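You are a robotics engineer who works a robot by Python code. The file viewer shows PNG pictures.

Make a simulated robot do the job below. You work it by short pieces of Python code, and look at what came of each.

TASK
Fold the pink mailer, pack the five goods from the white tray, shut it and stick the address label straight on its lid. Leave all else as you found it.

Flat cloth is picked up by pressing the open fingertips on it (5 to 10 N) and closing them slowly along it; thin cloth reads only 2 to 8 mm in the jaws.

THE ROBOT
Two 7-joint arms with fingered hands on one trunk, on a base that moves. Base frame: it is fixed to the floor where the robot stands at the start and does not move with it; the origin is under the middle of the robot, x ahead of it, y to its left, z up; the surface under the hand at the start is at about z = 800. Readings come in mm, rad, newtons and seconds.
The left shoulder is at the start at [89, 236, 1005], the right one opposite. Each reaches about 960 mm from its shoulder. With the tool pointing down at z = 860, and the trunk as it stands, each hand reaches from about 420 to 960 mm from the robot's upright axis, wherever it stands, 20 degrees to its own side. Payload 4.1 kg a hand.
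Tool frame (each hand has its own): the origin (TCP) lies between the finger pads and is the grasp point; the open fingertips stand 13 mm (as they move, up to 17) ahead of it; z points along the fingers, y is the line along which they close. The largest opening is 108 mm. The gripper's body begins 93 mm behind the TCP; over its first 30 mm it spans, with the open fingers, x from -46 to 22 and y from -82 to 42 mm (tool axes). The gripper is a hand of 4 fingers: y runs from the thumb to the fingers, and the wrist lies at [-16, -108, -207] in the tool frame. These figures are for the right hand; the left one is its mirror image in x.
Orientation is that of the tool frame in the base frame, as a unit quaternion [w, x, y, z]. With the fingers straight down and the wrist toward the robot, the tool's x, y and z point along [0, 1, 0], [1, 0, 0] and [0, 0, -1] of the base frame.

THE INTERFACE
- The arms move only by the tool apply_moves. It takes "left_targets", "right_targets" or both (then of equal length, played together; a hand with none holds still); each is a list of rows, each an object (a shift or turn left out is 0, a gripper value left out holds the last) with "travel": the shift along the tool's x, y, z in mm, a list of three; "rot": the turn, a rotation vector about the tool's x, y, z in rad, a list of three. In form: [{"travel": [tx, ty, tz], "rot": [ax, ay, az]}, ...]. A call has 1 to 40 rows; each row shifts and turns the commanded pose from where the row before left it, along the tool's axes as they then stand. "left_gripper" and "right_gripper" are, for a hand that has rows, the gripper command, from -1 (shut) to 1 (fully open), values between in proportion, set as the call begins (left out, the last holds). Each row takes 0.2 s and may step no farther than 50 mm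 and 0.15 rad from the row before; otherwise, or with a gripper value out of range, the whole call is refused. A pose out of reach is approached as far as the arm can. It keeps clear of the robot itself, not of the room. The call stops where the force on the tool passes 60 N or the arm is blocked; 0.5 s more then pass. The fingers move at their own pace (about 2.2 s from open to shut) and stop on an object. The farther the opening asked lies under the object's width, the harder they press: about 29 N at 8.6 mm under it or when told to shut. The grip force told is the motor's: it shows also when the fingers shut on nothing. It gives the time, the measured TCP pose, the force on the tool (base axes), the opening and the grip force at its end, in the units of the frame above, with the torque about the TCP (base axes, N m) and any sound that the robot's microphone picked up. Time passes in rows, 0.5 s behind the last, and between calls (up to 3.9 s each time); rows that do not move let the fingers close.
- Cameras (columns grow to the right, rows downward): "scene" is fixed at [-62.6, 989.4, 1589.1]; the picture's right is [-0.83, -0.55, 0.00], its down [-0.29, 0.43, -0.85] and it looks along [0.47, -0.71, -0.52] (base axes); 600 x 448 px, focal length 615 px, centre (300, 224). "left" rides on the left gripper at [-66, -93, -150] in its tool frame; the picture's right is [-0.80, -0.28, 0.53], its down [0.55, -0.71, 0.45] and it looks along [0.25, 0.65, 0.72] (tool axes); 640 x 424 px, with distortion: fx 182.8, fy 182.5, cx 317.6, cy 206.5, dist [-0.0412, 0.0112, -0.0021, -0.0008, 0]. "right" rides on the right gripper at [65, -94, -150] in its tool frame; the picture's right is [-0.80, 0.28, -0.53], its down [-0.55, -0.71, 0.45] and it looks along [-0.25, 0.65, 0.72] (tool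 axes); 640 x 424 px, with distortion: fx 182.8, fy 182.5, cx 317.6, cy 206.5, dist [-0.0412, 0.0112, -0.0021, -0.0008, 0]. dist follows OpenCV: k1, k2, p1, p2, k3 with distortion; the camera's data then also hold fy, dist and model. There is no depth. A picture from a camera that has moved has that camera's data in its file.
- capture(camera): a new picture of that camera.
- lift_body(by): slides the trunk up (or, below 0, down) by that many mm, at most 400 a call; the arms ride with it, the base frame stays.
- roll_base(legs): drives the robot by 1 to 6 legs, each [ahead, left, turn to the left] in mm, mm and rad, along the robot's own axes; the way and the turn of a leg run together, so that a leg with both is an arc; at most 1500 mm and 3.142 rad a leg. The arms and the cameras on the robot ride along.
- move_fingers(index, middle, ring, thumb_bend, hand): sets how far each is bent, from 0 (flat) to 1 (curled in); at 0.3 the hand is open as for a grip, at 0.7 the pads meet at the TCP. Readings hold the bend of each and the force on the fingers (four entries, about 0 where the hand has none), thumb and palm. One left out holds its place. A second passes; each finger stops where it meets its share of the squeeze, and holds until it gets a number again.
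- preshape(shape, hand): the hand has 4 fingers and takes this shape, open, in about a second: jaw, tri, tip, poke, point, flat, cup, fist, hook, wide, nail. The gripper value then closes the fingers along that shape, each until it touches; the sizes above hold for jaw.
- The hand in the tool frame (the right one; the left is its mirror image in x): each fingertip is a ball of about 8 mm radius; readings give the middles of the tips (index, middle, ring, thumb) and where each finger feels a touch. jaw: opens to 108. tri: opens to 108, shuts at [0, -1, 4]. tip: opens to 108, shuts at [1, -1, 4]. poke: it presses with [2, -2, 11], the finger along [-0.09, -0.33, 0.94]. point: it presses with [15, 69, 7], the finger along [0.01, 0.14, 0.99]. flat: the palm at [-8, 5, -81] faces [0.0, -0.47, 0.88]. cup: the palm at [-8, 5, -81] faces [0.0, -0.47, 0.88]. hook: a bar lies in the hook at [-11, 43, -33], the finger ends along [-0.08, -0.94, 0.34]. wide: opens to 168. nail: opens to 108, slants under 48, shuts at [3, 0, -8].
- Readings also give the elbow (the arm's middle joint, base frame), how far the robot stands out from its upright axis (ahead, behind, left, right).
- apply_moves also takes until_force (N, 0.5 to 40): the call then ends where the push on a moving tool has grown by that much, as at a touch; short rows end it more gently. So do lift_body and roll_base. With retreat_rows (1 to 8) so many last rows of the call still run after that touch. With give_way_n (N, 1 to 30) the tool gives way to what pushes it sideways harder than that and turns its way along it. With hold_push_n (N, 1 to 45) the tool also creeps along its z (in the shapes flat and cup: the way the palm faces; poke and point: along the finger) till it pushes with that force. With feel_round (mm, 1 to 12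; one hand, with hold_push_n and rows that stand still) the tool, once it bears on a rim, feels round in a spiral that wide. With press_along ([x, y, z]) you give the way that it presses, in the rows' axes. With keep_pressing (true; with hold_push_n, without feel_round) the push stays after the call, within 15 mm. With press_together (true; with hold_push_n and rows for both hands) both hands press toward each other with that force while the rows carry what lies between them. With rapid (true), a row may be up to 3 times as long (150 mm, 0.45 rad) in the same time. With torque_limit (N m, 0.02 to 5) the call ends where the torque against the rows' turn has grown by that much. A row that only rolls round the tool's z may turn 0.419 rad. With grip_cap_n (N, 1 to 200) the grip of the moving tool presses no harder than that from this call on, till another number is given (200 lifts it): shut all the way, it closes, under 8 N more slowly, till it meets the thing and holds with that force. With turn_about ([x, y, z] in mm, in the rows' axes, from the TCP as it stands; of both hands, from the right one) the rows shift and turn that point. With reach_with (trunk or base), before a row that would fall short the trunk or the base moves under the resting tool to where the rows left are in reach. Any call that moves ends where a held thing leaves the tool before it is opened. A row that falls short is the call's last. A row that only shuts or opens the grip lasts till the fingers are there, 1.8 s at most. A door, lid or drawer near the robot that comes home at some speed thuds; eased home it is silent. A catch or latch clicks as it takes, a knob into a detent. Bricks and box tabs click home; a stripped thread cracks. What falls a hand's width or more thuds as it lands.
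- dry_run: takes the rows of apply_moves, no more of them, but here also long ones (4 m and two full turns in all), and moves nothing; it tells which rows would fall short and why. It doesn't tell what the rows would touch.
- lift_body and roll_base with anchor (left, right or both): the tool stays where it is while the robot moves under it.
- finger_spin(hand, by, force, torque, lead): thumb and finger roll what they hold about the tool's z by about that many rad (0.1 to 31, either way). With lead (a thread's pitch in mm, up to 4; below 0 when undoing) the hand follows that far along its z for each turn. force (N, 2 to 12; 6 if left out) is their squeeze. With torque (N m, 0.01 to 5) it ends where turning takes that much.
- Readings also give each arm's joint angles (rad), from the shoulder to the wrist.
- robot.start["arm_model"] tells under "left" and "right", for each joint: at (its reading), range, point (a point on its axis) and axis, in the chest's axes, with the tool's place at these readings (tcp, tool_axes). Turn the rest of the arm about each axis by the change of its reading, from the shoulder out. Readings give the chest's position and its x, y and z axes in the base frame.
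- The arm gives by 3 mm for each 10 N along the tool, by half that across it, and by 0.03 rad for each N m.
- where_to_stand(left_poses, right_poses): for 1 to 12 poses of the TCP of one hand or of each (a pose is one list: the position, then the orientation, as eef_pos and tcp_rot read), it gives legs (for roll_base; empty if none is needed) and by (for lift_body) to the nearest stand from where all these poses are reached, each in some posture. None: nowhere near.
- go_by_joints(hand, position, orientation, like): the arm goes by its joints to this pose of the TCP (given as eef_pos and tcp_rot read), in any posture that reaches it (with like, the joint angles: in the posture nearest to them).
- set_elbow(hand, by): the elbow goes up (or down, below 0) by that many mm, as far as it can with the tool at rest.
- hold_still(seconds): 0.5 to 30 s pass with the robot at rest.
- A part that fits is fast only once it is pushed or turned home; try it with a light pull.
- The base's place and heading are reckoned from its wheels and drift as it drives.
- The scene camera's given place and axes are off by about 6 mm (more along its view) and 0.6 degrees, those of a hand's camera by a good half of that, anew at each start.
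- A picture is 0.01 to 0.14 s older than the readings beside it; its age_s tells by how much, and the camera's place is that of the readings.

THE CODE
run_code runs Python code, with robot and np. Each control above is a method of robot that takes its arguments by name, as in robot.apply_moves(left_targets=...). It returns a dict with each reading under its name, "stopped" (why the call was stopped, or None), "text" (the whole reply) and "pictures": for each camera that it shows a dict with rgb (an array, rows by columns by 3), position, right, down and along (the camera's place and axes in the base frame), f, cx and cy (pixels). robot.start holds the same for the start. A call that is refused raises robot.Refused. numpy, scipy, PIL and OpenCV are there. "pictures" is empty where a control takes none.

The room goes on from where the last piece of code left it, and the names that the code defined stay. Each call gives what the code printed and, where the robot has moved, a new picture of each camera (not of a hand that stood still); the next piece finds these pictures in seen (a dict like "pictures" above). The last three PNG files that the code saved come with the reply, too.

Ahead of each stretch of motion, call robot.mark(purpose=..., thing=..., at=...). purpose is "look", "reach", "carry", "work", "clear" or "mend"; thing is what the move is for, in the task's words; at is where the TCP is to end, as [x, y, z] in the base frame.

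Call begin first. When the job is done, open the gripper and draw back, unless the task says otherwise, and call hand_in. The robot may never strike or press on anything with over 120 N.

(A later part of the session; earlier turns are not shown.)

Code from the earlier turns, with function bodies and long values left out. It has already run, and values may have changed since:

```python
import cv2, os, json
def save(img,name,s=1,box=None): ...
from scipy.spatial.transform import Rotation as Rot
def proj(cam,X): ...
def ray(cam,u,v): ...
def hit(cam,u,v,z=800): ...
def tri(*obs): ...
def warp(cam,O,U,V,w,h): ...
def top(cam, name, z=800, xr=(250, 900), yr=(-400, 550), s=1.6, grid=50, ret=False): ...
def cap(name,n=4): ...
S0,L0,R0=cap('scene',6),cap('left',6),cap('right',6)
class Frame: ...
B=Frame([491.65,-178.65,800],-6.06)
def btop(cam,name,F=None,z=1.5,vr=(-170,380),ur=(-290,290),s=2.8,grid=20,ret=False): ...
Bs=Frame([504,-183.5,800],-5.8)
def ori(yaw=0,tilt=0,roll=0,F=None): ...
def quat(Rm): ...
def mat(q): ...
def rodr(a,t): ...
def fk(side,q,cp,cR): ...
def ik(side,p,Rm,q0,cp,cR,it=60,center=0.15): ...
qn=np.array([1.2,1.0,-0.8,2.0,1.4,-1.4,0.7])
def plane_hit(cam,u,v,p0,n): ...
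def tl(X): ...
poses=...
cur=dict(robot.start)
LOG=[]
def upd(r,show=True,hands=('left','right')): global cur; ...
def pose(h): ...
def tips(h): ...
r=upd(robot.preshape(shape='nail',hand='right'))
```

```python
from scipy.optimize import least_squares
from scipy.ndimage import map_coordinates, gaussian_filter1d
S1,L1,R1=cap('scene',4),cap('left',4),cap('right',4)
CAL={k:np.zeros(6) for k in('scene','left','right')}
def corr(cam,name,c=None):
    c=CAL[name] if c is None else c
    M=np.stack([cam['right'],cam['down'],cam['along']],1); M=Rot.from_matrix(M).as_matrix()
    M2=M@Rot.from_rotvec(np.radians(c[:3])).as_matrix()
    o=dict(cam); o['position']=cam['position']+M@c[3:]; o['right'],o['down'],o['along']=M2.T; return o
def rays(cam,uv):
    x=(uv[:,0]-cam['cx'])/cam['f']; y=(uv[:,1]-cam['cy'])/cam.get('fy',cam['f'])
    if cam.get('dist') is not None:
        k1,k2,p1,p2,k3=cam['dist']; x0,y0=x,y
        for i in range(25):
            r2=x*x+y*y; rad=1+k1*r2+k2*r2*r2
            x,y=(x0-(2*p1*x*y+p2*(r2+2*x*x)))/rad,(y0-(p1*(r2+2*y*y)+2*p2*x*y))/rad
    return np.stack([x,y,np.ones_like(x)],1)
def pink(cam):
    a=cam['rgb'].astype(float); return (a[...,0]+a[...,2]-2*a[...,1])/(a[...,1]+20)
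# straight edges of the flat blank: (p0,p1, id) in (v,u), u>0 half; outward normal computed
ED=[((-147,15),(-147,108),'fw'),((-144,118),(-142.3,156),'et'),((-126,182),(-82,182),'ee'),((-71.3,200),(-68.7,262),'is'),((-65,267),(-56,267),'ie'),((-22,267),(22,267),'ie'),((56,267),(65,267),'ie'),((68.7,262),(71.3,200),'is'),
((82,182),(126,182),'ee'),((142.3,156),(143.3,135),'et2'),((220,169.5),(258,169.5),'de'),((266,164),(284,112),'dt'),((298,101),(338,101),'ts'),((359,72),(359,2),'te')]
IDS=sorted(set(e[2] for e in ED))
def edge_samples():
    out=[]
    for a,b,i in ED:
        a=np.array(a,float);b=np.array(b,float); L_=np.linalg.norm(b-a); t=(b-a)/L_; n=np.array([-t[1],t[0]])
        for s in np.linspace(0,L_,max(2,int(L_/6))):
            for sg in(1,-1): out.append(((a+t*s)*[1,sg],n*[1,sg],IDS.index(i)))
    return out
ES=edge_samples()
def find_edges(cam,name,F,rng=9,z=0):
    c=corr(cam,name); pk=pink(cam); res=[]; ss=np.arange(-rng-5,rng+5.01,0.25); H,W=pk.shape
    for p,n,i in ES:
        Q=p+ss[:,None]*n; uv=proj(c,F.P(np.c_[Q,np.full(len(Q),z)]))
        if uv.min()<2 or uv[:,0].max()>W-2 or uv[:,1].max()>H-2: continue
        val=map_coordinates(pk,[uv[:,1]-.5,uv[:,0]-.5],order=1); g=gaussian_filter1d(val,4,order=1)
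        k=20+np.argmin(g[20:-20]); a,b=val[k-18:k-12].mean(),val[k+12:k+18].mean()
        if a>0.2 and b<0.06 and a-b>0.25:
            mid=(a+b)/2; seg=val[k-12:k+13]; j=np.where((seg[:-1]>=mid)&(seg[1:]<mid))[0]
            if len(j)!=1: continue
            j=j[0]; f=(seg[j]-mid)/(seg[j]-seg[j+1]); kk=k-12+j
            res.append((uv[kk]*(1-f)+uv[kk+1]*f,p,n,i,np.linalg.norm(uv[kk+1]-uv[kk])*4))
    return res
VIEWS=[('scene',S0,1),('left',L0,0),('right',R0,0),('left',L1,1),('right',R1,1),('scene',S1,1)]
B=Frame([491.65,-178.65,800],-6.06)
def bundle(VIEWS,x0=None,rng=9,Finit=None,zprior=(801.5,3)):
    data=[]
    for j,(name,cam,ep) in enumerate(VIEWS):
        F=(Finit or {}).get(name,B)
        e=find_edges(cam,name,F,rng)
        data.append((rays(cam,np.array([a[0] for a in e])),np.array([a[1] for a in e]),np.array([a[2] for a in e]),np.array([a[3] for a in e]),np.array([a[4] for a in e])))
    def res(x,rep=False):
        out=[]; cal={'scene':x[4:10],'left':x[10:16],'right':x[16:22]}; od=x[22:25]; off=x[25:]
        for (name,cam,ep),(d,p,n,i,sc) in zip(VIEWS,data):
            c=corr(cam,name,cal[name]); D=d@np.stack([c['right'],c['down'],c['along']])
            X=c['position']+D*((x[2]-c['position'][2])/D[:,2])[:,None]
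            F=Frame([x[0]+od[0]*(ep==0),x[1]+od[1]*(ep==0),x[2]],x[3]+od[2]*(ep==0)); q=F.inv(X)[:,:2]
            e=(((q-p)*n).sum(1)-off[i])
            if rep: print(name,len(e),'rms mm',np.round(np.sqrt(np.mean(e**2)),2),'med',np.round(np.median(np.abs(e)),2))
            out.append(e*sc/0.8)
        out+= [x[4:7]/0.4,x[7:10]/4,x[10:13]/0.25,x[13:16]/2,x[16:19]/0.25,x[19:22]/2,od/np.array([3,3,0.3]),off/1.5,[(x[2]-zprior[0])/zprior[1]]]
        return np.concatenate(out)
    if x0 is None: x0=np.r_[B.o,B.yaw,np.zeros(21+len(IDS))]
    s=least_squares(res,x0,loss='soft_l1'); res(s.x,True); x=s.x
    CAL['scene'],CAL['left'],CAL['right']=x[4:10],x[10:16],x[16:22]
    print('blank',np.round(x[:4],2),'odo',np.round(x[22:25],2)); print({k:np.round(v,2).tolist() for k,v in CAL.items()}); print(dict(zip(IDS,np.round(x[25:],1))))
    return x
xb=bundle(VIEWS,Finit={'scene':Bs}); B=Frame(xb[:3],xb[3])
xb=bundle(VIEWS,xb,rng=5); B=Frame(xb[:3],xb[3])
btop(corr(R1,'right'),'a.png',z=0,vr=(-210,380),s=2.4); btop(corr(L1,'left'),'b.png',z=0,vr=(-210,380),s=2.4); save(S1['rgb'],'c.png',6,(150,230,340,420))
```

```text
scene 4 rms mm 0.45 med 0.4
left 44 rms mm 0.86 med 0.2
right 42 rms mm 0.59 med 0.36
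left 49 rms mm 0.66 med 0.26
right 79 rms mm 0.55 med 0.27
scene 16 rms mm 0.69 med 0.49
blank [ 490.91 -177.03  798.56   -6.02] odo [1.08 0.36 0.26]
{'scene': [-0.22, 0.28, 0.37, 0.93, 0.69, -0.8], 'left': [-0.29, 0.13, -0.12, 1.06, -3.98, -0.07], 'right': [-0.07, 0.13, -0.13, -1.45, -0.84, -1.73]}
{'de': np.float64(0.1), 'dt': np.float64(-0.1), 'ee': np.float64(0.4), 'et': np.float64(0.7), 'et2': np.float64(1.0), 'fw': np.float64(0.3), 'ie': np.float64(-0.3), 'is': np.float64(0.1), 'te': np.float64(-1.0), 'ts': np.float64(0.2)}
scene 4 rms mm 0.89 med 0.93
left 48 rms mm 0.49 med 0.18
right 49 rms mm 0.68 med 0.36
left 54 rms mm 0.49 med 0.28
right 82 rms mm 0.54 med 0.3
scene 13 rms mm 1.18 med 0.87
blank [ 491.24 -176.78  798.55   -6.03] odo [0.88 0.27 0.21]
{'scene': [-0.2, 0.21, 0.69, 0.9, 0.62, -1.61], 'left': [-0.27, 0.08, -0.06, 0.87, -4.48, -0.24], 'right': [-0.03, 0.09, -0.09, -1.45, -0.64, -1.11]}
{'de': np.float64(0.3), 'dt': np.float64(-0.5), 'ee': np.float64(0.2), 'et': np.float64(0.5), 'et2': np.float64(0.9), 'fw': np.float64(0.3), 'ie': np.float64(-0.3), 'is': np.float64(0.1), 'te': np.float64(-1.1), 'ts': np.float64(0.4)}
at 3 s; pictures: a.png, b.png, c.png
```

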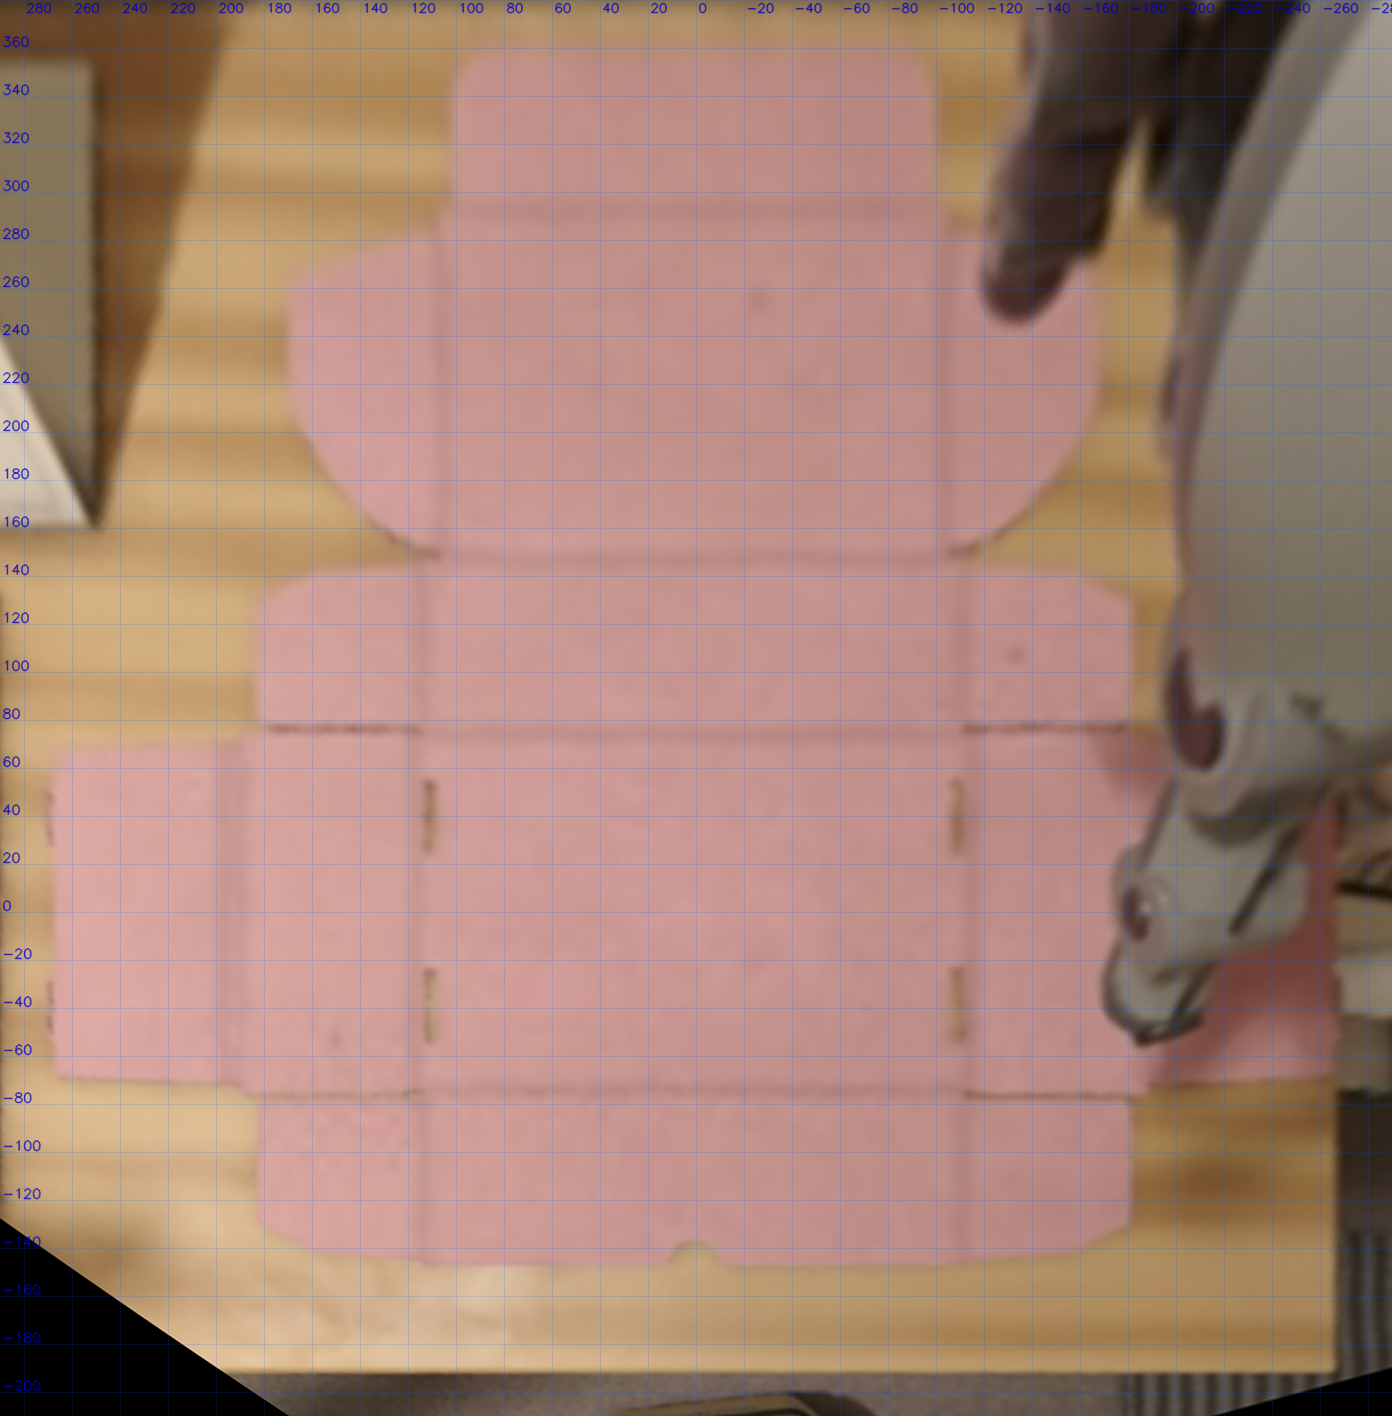

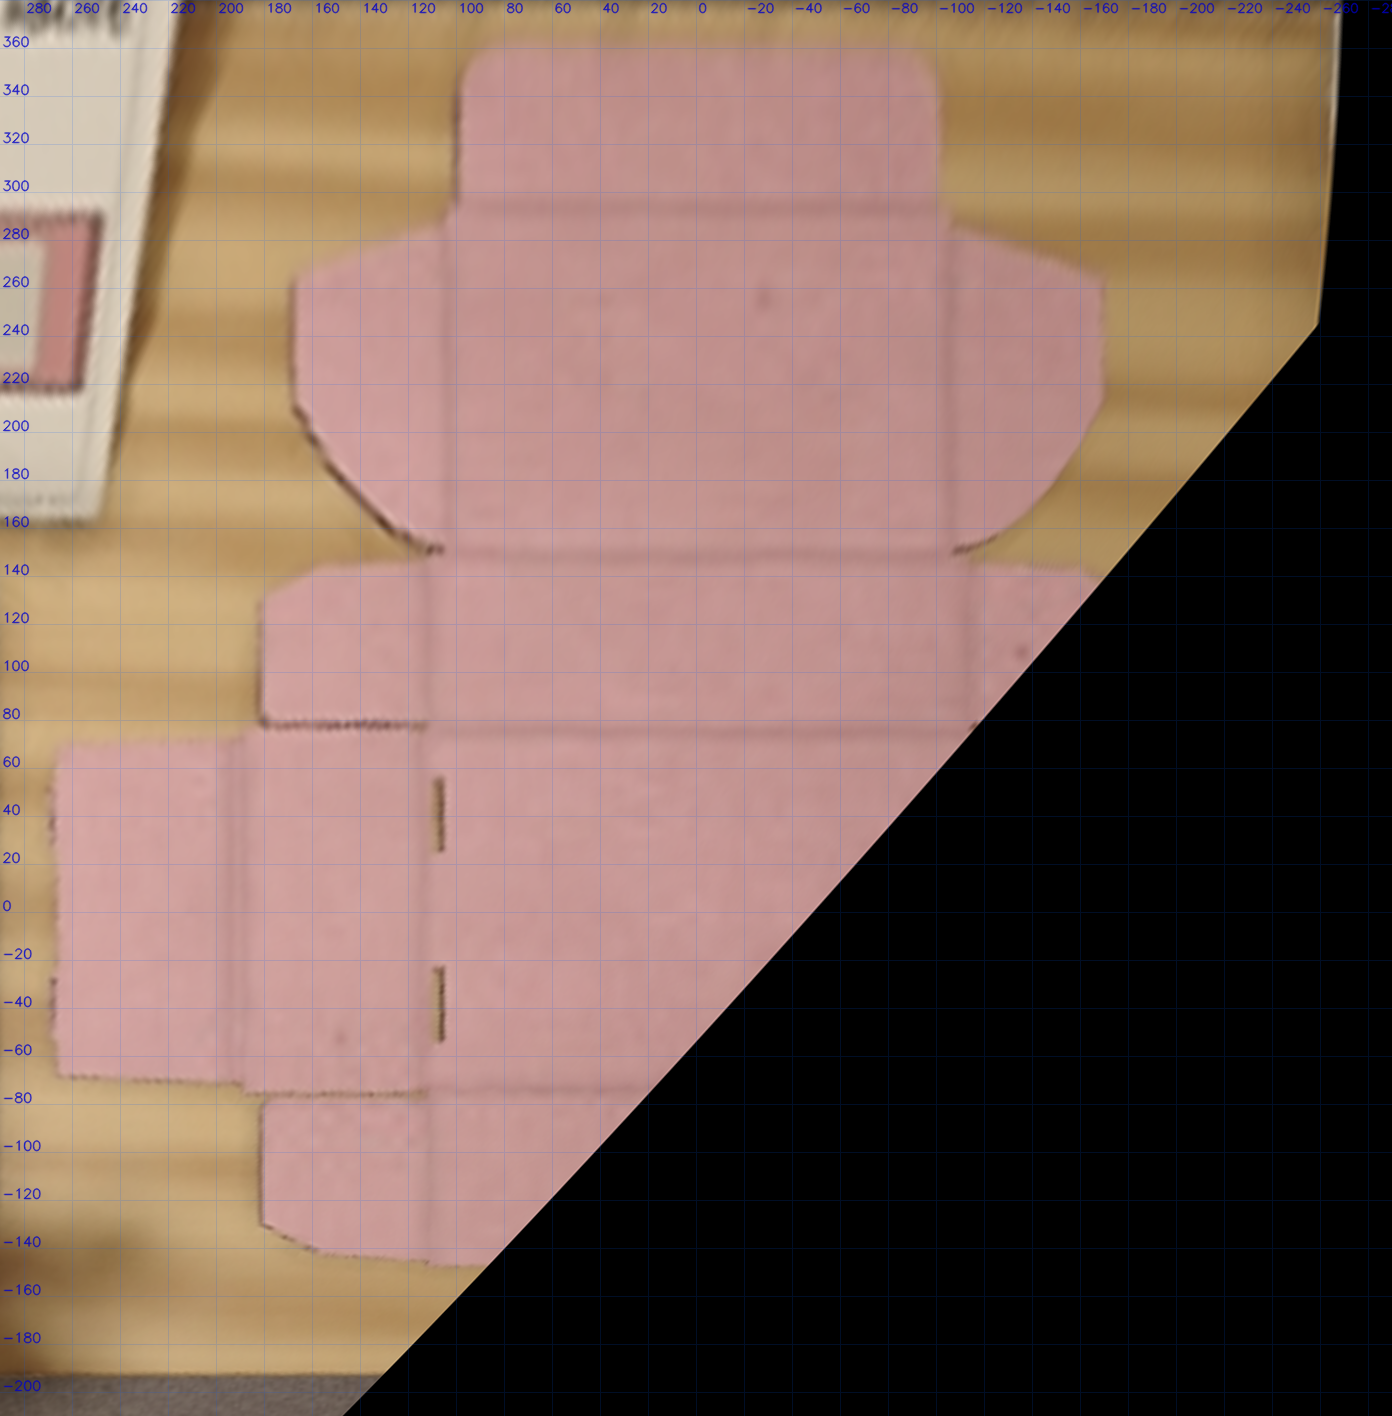

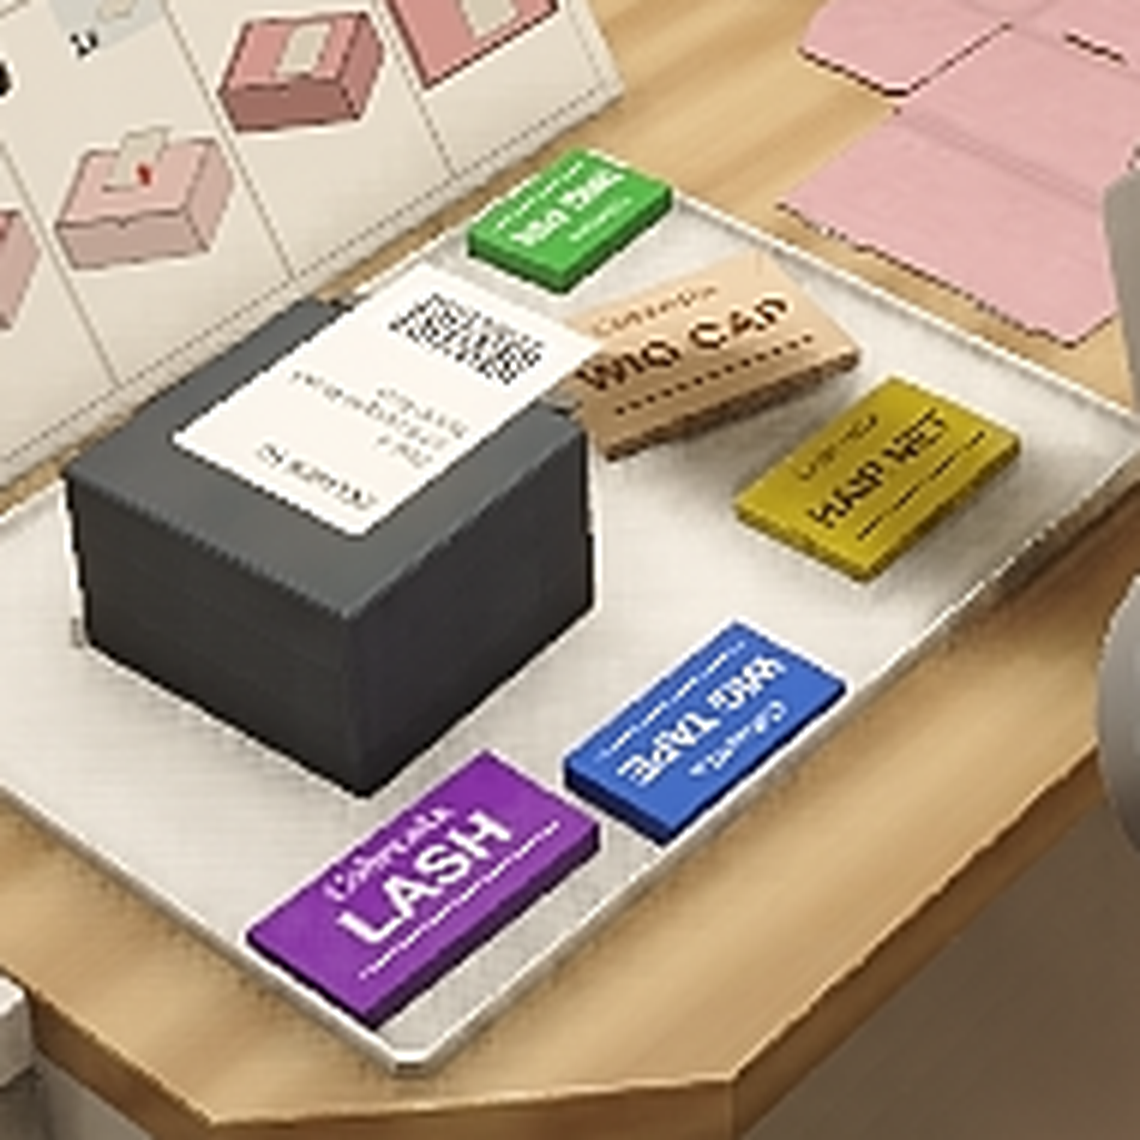

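```python
from scipy.spatial.transform import Slerp
B=Frame([xb[0],xb[1],798.5],xb[3])
def ang(Ra,Rb): return np.linalg.norm(Rot.from_matrix(Ra.T@Rb).as_rotvec())
def dense(wps,smooth=0):
    # wps: list of (p,R); returns finely sampled poses, corners rounded by `smooth` mm
    ps=[wps[0][0]]; qs=[Rot.from_matrix(wps[0][1]).as_quat()]
    for (pa,Ra),(pb,Rb) in zip(wps[:-1],wps[1:]):
        n=max(1,int(np.ceil(max(np.linalg.norm(pb-pa),300*ang(Ra,Rb))/1.0)))
        t=np.arange(1,n+1)/n; ps+=list(pa+(pb-pa)*t[:,None]); qs+=list(Slerp([0,1],Rot.from_matrix([Ra,Rb]))(t).as_quat())
    ps=np.array(ps); qs=np.array(qs)
    for i in range(1,len(qs)):
        if qs[i]@qs[i-1]<0: qs[i]*=-1
    if smooth and len(ps)>4:
        k=min(int(3*smooth),len(ps)-1)
        def sm(a):
            e=np.vstack([2*a[0]-a[k:0:-1],a,2*a[-1]-a[-2:-k-2:-1]]); return gaussian_filter1d(e,k/3,axis=0,truncate=3.0)[k:-k]
        ps,qs=sm(ps),sm(qs); qs/=np.linalg.norm(qs,axis=1)[:,None]
    return ps,Rot.from_quat(qs)
def plan(wps,v=40,w=0.13,n=None,smooth=0,ease=(True,True)):
    ps,rs=dense(wps,smooth)
    c=np.maximum(np.linalg.norm(np.diff(ps,axis=0),axis=1)/v,(rs[:-1].inv()*rs[1:]).magnitude()/w)+1e-9
    s=np.r_[0,np.cumsum(c)]
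    def prof(n):
        wt=np.ones(n)
        if n>=5:
            if ease[0]: wt[0]=0.4; wt[1]=0.75
            if ease[1]: wt[-1]=0.3; wt[-2]=0.65
        return wt
    if n is None:
        n=1
        while prof(n).sum()<s[-1]-1e-6: n+=1
    t=np.cumsum(prof(n)); t=np.clip(t/t[-1]*s[-1],0,s[-1])
    return [(np.array([np.interp(a,s,ps[:,i]) for i in range(3)]),R_) for a,R_ in zip(t,Slerp(s,rs)(t).as_matrix())]
def rows(start,poses):
    out=[]; p,Rm=start
    for p2,R2 in poses:
        out.append({'travel':[round(float(a),3) for a in Rm.T@(p2-p)],'rot':[round(float(a),5) for a in Rot.from_matrix(Rm.T@R2).as_rotvec()]}); p,Rm=p2,R2
    return out
def W_(p,o=(0,0,0),off=(0,0,0)):
    Rm=ori(*o) if not isinstance(o,np.ndarray) else o
    return (B.P(p)-Rm@np.array(off,float),Rm)
def chest(): return np.array(cur['chest position'],float),Rot.from_matrix(np.array(cur['chest axes']).T).as_matrix()
def simq(h,poses,q=None,show=True,center=0.1):
    q=np.array(cur[h+'_joint angles']) if q is None else q; cp,cR=chest(); out=[]
    for p,Rm in poses:
        q,err,mg,pts=ik(h,p,Rm,q,cp,cR,it=14,center=center); out.append((q,err,mg,pts))
    if show: print(h,'max err %.1f min margin %.2f'%(max(o[1] for o in out),min(o[2] for o in out)),'q',np.round(q,2),'elbow',np.round(out[-1][3][3]),'min elbow z',round(min(o[3][3][2] for o in out)))
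    return out
def dry(**kw):
    a={h+'_targets':rows(pose(h),ps) for h,ps in kw.items()}
    r=robot.dry_run(**a); print(r['text']); return r
A1=plan([pose('right'),W_((-122,-55,60),(0,20)),W_((-122,-55,14),(0,20))]); simq('right',A1); dry(right=A1)
A2=plan([pose('right'),W_((-100,-60,170),(-90,-10)),W_((-122,-60,60),(-180,-20)),W_((-122,-60,14),(-180,-20))]); simq('right',A2); dry(right=A2)
A3=plan([pose('left'),W_((10,80,120),(-65,0)),W_((15,55,25),(-65,0))],smooth=20); simq('left',A3); dry(left=A3)
```

```text
right max err 0.0 min margin 0.05 q [ 2.09  0.64 -1.89  2.45 -2.26  1.57 -0.66] elbow [ 310. -402. 1220.] min elbow z 1168
every row is in reach
right fingertips at the last pose, as now bent (base frame): [[417.0, -225.0, 830.0], [341.0, -227.0, 858.0], [332.0, -243.0, 866.0], [305.0, -220.0, 791.0]]
right max err 0.0 min margin 0.31 q [ 1.8   0.89 -1.75  1.84 -0.99  1.28  1.21] elbow [ 313. -518. 1142.] min elbow z 1142
every row is in reach
right fingertips at the last pose, as now bent (base frame): [[310.0, -219.0, 790.0], [350.0, -213.0, 860.0], [352.0, -196.0, 871.0], [420.0, -224.0, 833.0]]
left max err 0.0 min margin 0.32 q [ 1.28  0.79 -1.03  1.91  1.45 -1.1   0.11] elbow [324. 279. 972.] min elbow z 972
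every row is in reach
left fingertips at the last pose, as now bent (base frame): [[523.0, -185.0, 821.0], [541.0, -180.0, 822.0], [558.0, -174.0, 826.0], [498.0, -65.0, 823.0]]
at 3 s; pictures: scene
```

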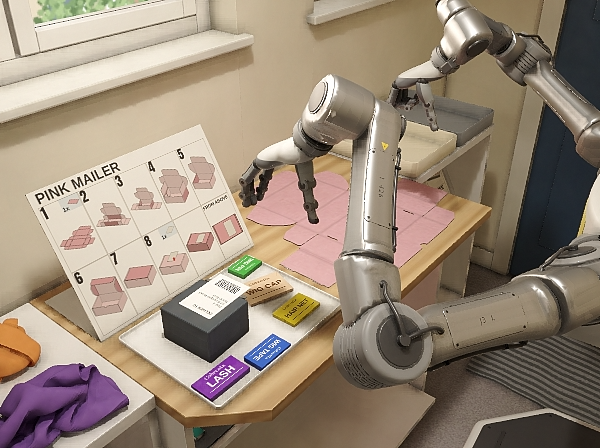

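```python
CMD={}
def gv(mm): return float(np.clip(mm/54-1,-1,1))
def start(h,meas=False):
    return pose(h) if (meas or h not in CMD) else CMD[h]
def go(left=None,right=None,lg=None,rg=None,starts=None,show=True,**kw):
    a={}; n=max(len(x) for x in(left,right) if x is not None); S_={}
    for h,ps,g in(('left',left,lg),('right',right,rg)):
        if ps is None: continue
        s=(starts or {}).get(h) or start(h); ps=list(ps)+[ps[-1]]*(n-len(ps))
        a[h+'_targets']=rows(s,ps); S_[h]=ps[-1]
        if g is not None: a[h+'_gripper']=gv(g)
    r=robot.apply_moves(**a,**kw); upd(r,show,hands=list(S_))
    for h in S_:
        p,Rm=pose(h)
        if show: print('  ',h,'rows',n,'meas-aim',np.round((p-S_[h][0])@B.R,1),'deg',round(np.degrees(ang(Rm,S_[h][1])),2))
        CMD[h]=S_[h] if (r.get('stopped') is None and 'hold_push_n' not in kw) else pose(h)
    return r
def both(wl,wr,sl=20,sr=20,v=40,w=0.13):
    a=plan([start('left')]+wl,v,w,smooth=sl); b=plan([start('right')]+wr,v,w,smooth=sr); n=max(len(a),len(b))
    return plan([start('left')]+wl,n=n,v=v,w=w,smooth=sl),plan([start('right')]+wr,n=n,v=v,w=w,smooth=sr)
OH=(-80,3,15)
a,b=both([W_((5,90,110),OH),W_((8,50,26),OH)],[W_((-135,-55,45),(0,18))])
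simq('left',a);simq('right',b); dry(left=a,right=b)
robot.mark(purpose='reach',thing='pink mailer',at=list(np.round(b[-1][0])))
r=go(a,b,lg=56,rg=40); print(r['text'])
```

```text
left max err 0.0 min margin 0.31 q [ 1.22  0.81 -1.    2.03  1.33 -1.03 -0.15] elbow [314. 292. 956.] min elbow z 956
right max err 0.0 min margin 0.05 q [ 2.17  0.7  -1.84  2.47 -2.14  1.51 -0.73] elbow [ 288. -418. 1250.] min elbow z 1171
every row is in reach
left fingertips at the last pose, as now bent (base frame): [[499.0, -191.0, 823.0], [518.0, -191.0, 828.0], [534.0, -189.0, 837.0], [508.0, -68.0, 823.0]]
right fingertips at the last pose, as now bent (base frame): [[405.0, -224.0, 859.0], [330.0, -226.0, 889.0], [321.0, -242.0, 897.0], [292.0, -219.0, 824.0]]
t 7.3 stopped: None | 
  left box [ 7.7 47.8 27.7] F [0.3 0.4 0.3] w 54.5 g 0.1 ff [0.0, 0.0, 0.0, 0.0, 0.1, 0.0]
  right box [-135.6  -56.6   46.1] F [-0.3  1.   0. ] w 39.3 g 0.1 ff [0.0, 0.0, 0.0, 0.0, 0.0, 0.0]
   left rows 16 meas-aim [-0.3 -2.2  1.7] deg 0.16
   right rows 16 meas-aim [-0.6 -1.6  1.1] deg 0.11
time: 7.3
left_eef_pos: [503.9, -130.1, 826.2]
left_tcp_rot: [0.021, 0.991, 0.031, 0.13]
left_contact_force: [0.3, 0.4, 0.3]
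left_torque: [-0.02, 0.02, 0.0]
left_gripper_width: 54.5
left_gripper_force: 0.1
left_shape: jaw
left_bend: [0.49, 0.49, 0.49, 0.5]
left_finger forces: [0.0, 0.0, 0.0, 0.0, 0.1, 0.0]
left_fingertips: [[-7.2, 35.8, 4.8], [9.7, 35.6, 4.2], [27.4, 35.1, -0.1], [3.5, -35.7, 2.8]]
left_joint angles: [1.052, 0.658, -0.749, 2.032, 1.243, -1.285, -0.206]
left_elbow: [313.6, 264.1, 884.3]
right_eef_pos: [350.5, -218.8, 844.6]
right_tcp_rot: [0.117, 0.734, 0.66, 0.105]
right_contact_force: [-0.2, 1.0, 0.0]
right_torque: [0.0, 0.0, -0.02]
right_gripper_width: 39.3
right_gripper_force: 0.1
right_shape: nail
right_bend: [0.62, 0.93, 0.95, 0.29]
right_finger forces: [0.0, 0.0, 0.0, 0.0, 0.0, 0.0]
right_fingertips: [[0.4, 26.5, -8.2], [-8.7, -3.4, -50.9], [-27.4, -7.3, -60.2], [-1.4, -28.2, -9.0]]
right_joint angles: [1.833, 0.789, -1.484, 2.494, -2.19, 1.808, -0.962]
right_elbow: [325.7, -478.9, 1154.1]
left joints allow a turn about the tool's z of: [3.142, -1.571]
right joints allow a turn about the tool's z of: [4.712, 0.0]
trunk travel left (down, up): [-500.0, 440.0]
robot x, y, heading: [-107.7, -129.4, 0.0]
stands out: [647.0, 289.0, 470.0, 426.0]
chest position: [-101.1, -129.9, 993.2]
chest axes: [[1.0, 0.0016, -0.0042], [-0.0016, 1.0, -0.0001], [0.0042, 0.0001, 1.0]]
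at 7 s; pictures: scene, right, left
```

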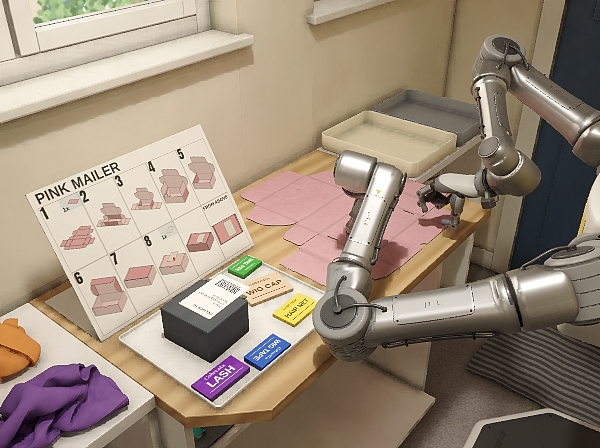

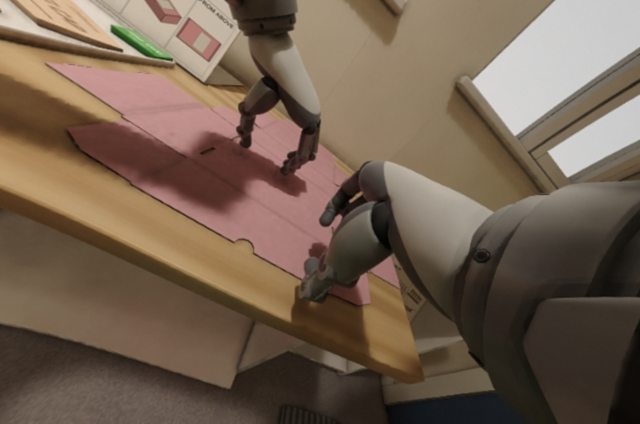

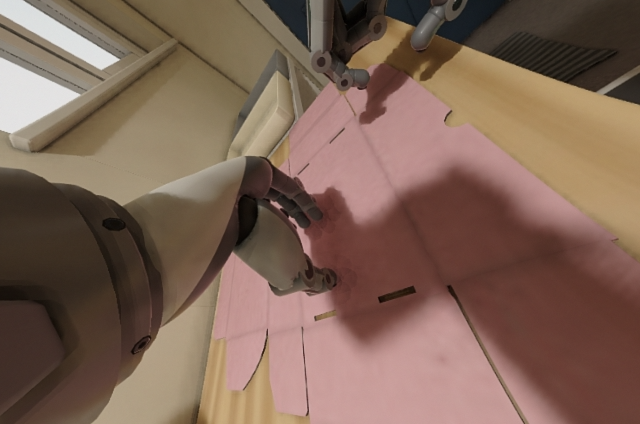

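```python
S2,L2,R2=cap('scene',3),cap('left',6),cap('right',6)
def vcam(cam,target,half=60,size=1200,up=(0,0,1)):
    # virtual pinhole at the same place, looking at target, +-half mm there
    d=np.asarray(target,float)-cam['position']; D=np.linalg.norm(d); d/=D
    rt=np.cross(d,np.array(up,float)); rt/=np.linalg.norm(rt); dn=np.cross(d,rt); s=2*half/size
    im=warp(cam,np.asarray(target)-rt*(half-s/2)-dn*(half-s/2),rt*s,dn*s,size,size)
    return {'position':cam['position'],'right':rt,'down':dn,'along':d,'f':D/s,'cx':size/2,'cy':size/2,'rgb':im}
def gam(im,g=0.7): return (255*(im/255.)**g).astype(np.uint8)
def circ(vc,im,X,r=8,col=(0,255,0)):
    uv=proj(vc,X); rr=r*vc['f']/np.linalg.norm(X-vc['position']); cv2.circle(im,(int(uv[0]),int(uv[1])),int(rr),col,1,cv2.LINE_AA)
T=tips('right')
vc=vcam(corr(L2,'left'),(T[0]+T[3])/2+[0,0,10],60); im=gam(vc['rgb'],0.6).copy()
for t in T: circ(vc,im,t)
save(im,'a.png'); print(B.inv(T),B.inv(vc['position']))
vc2=vcam(corr(R2,'right'),(T[0]+T[3])/2,60); im=gam(vc2['rgb'],0.6).copy()
for t in T: circ(vc2,im,t)
save(im,'b.png')
vc3=vcam(corr(S2,'scene'),(T[0]+T[3])/2+[0,0,30],120); im=gam(vc3['rgb'],0.7).copy()
for t in T: circ(vc3,im,t)
save(im,'c.png')
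```

```text
[[-112.90870992  -56.18807979   62.12628284]
 [-154.60188004  -65.24236107   93.42819262]
 [-161.21421628  -83.93431598  101.06218443]
 [-165.15255239  -57.94743942   45.89496812]] [-112.21034515  127.17774711  153.16592449]
at 7 s; pictures: a.png, b.png, c.png
```

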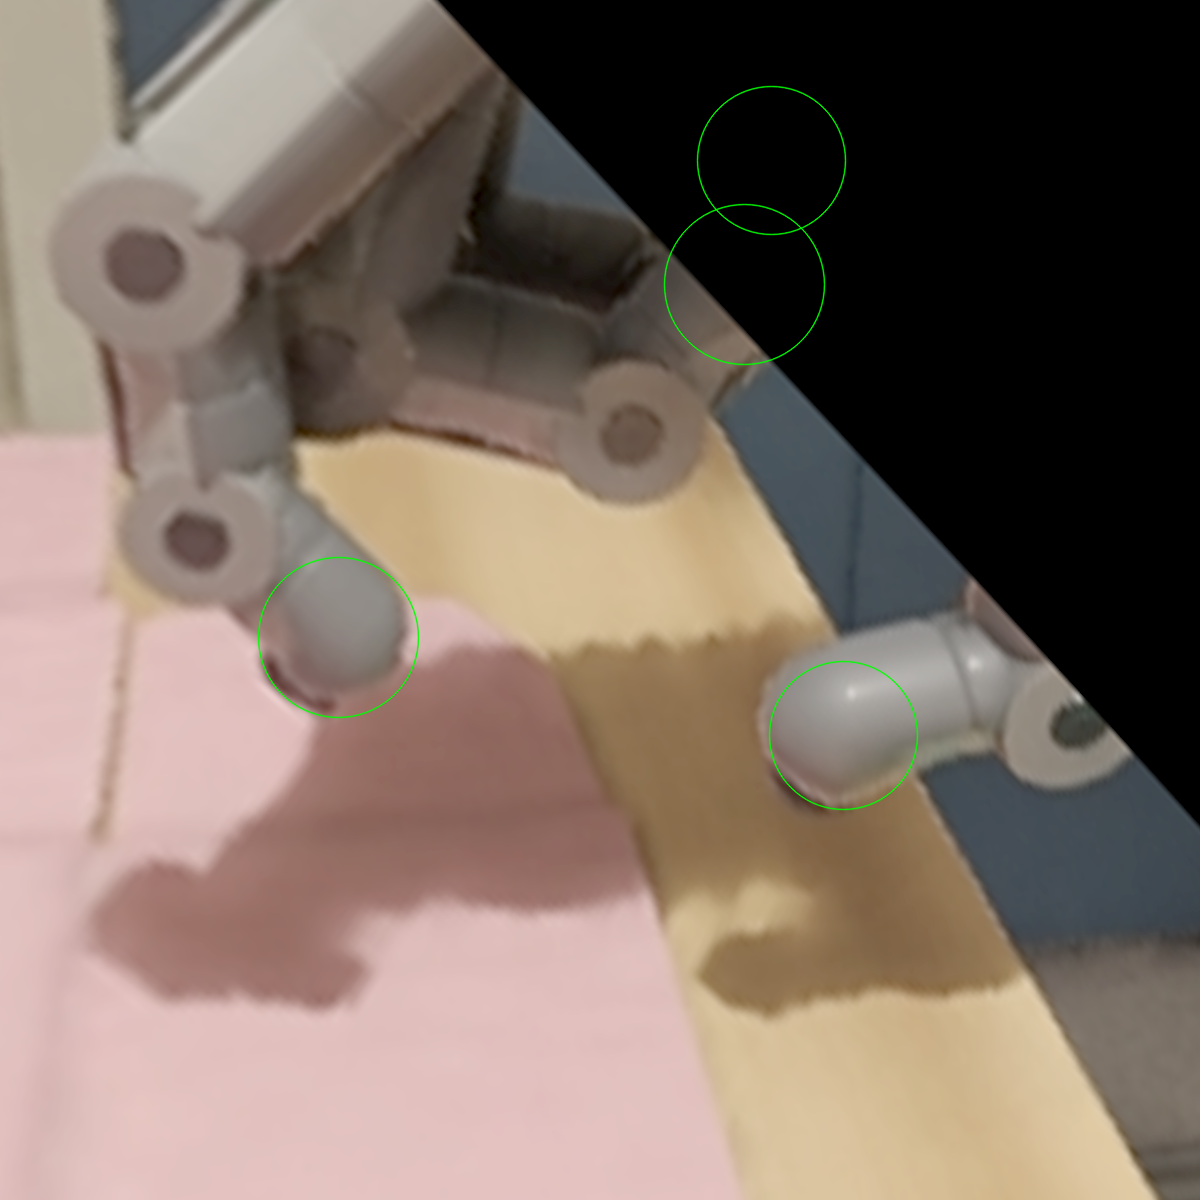

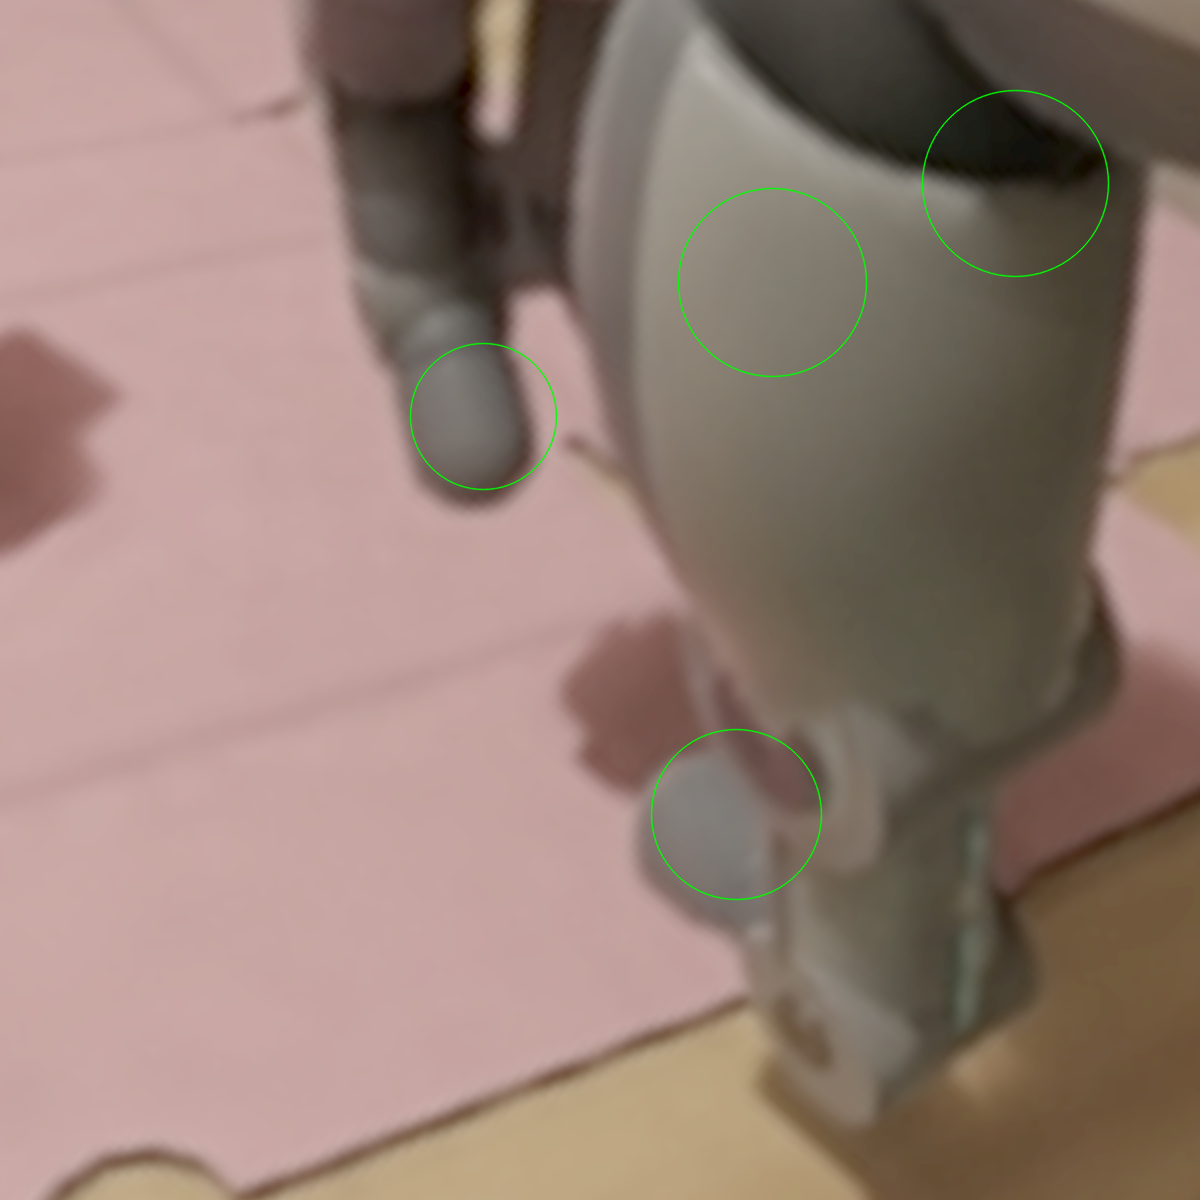

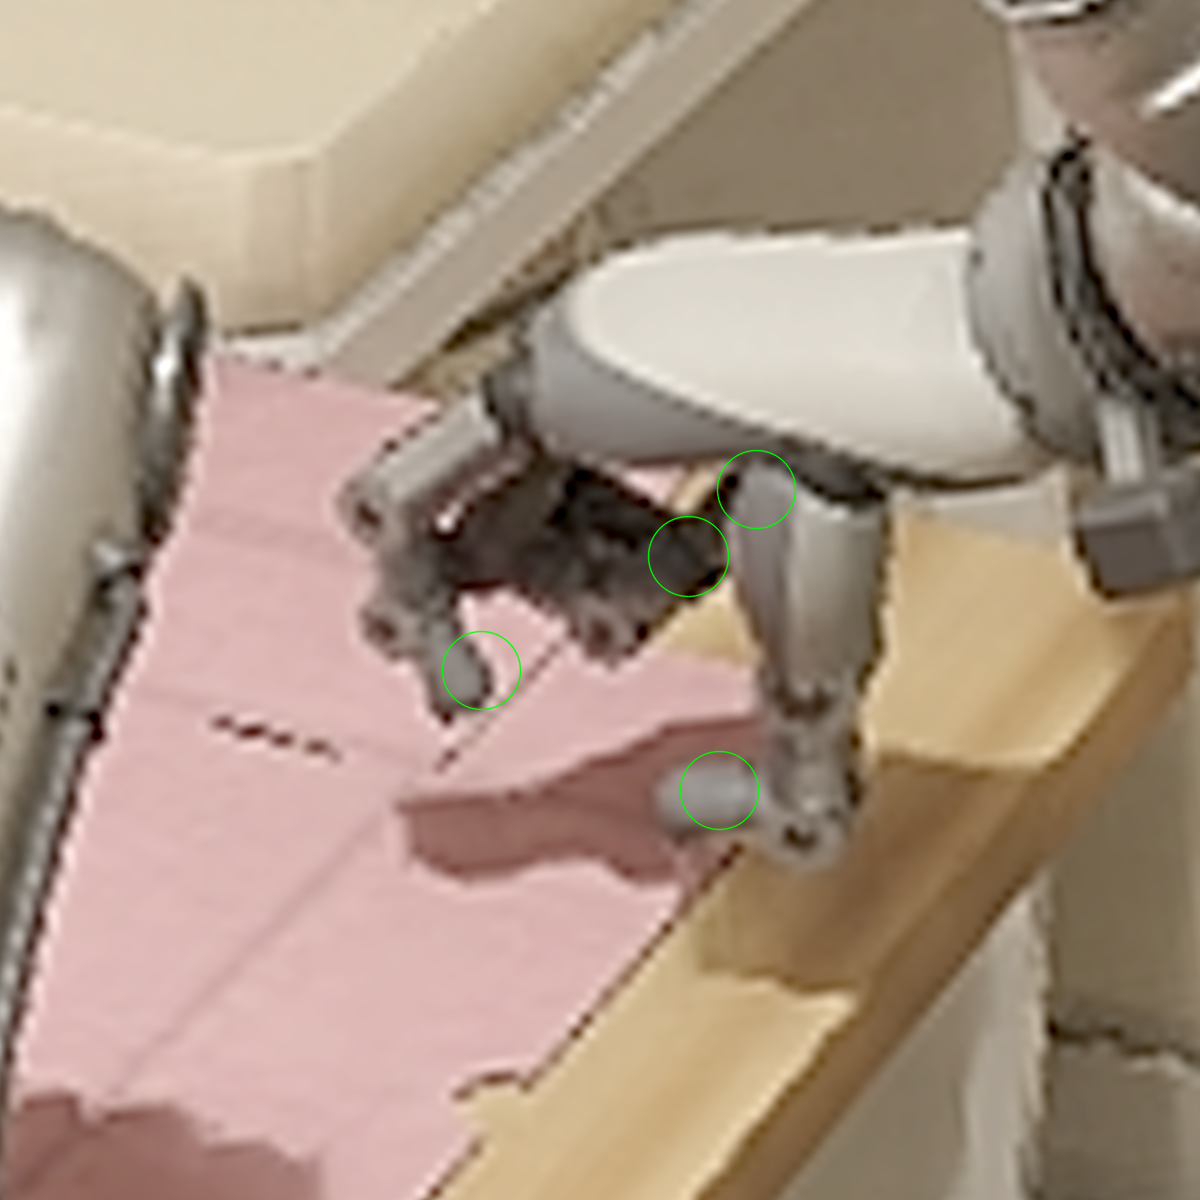

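```python
def start(h,meas=True): return pose(h)
def armpts(h,q=None):
    cp,cR=chest(); return fk(h,np.array(cur[h+'_joint angles']) if q is None else q,cp,cR)
p,Rm,pts,axs=armpts('left'); print(np.round(B.inv(pts)),np.round(axs@B.R,2))
p,Rm,pts2,axs2=armpts('right'); print(np.round(B.inv(pts2)),np.round(axs2@B.R,2))
sc=corr(S2,'scene'); im=cv2.resize(S2['rgb'],None,fx=3,fy=3,interpolation=cv2.INTER_CUBIC)
for P_,A_ in((pts,axs),(pts2,axs2)):
    for i in range(2,7):
        for s in(-80,-40,0,40,80):
            uv=proj(sc,P_[i]+A_[i]*s)*3; cv2.circle(im,(int(uv[0]),int(uv[1])),6 if s==0 else 3,(255,0,0) if s<=0 else (0,0,255),-1)
save(im,'a.png',1,(800,0,1800,1200))
```

```text
[[-546.  155.  195.]
 [-535.  227.  206.]
 [-447.  291.  167.]
 [-224.  418.   85.]
 [-168.  332.  125.]
 [ -52.  157.  228.]
 [ -35.  124.  188.]] [[ 0.1  -0.95 -0.3 ]
 [ 0.52 -0.2   0.83]
 [-0.76 -0.56  0.34]
 [-0.07 -0.45 -0.89]
 [-0.24  0.87 -0.42]
 [-0.94 -0.32 -0.13]
 [-0.31  0.6   0.74]]
[[-510. -174.  195.]
 [-483. -237.  221.]
 [-381. -270.  262.]
 [-132. -318.  356.]
 [-160. -215.  327.]
 [-305.  -73.  210.]
 [-260.  -73.  179.]] [[ 0.1  -0.95  0.29]
 [ 0.29 -0.26 -0.92]
 [ 0.89 -0.29  0.36]
 [-0.32  0.17  0.93]
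 [-0.51  0.8  -0.32]
 [-0.47 -0.57 -0.67]
 [ 0.82 -0.   -0.57]]
at 7 s; pictures: a.png
```

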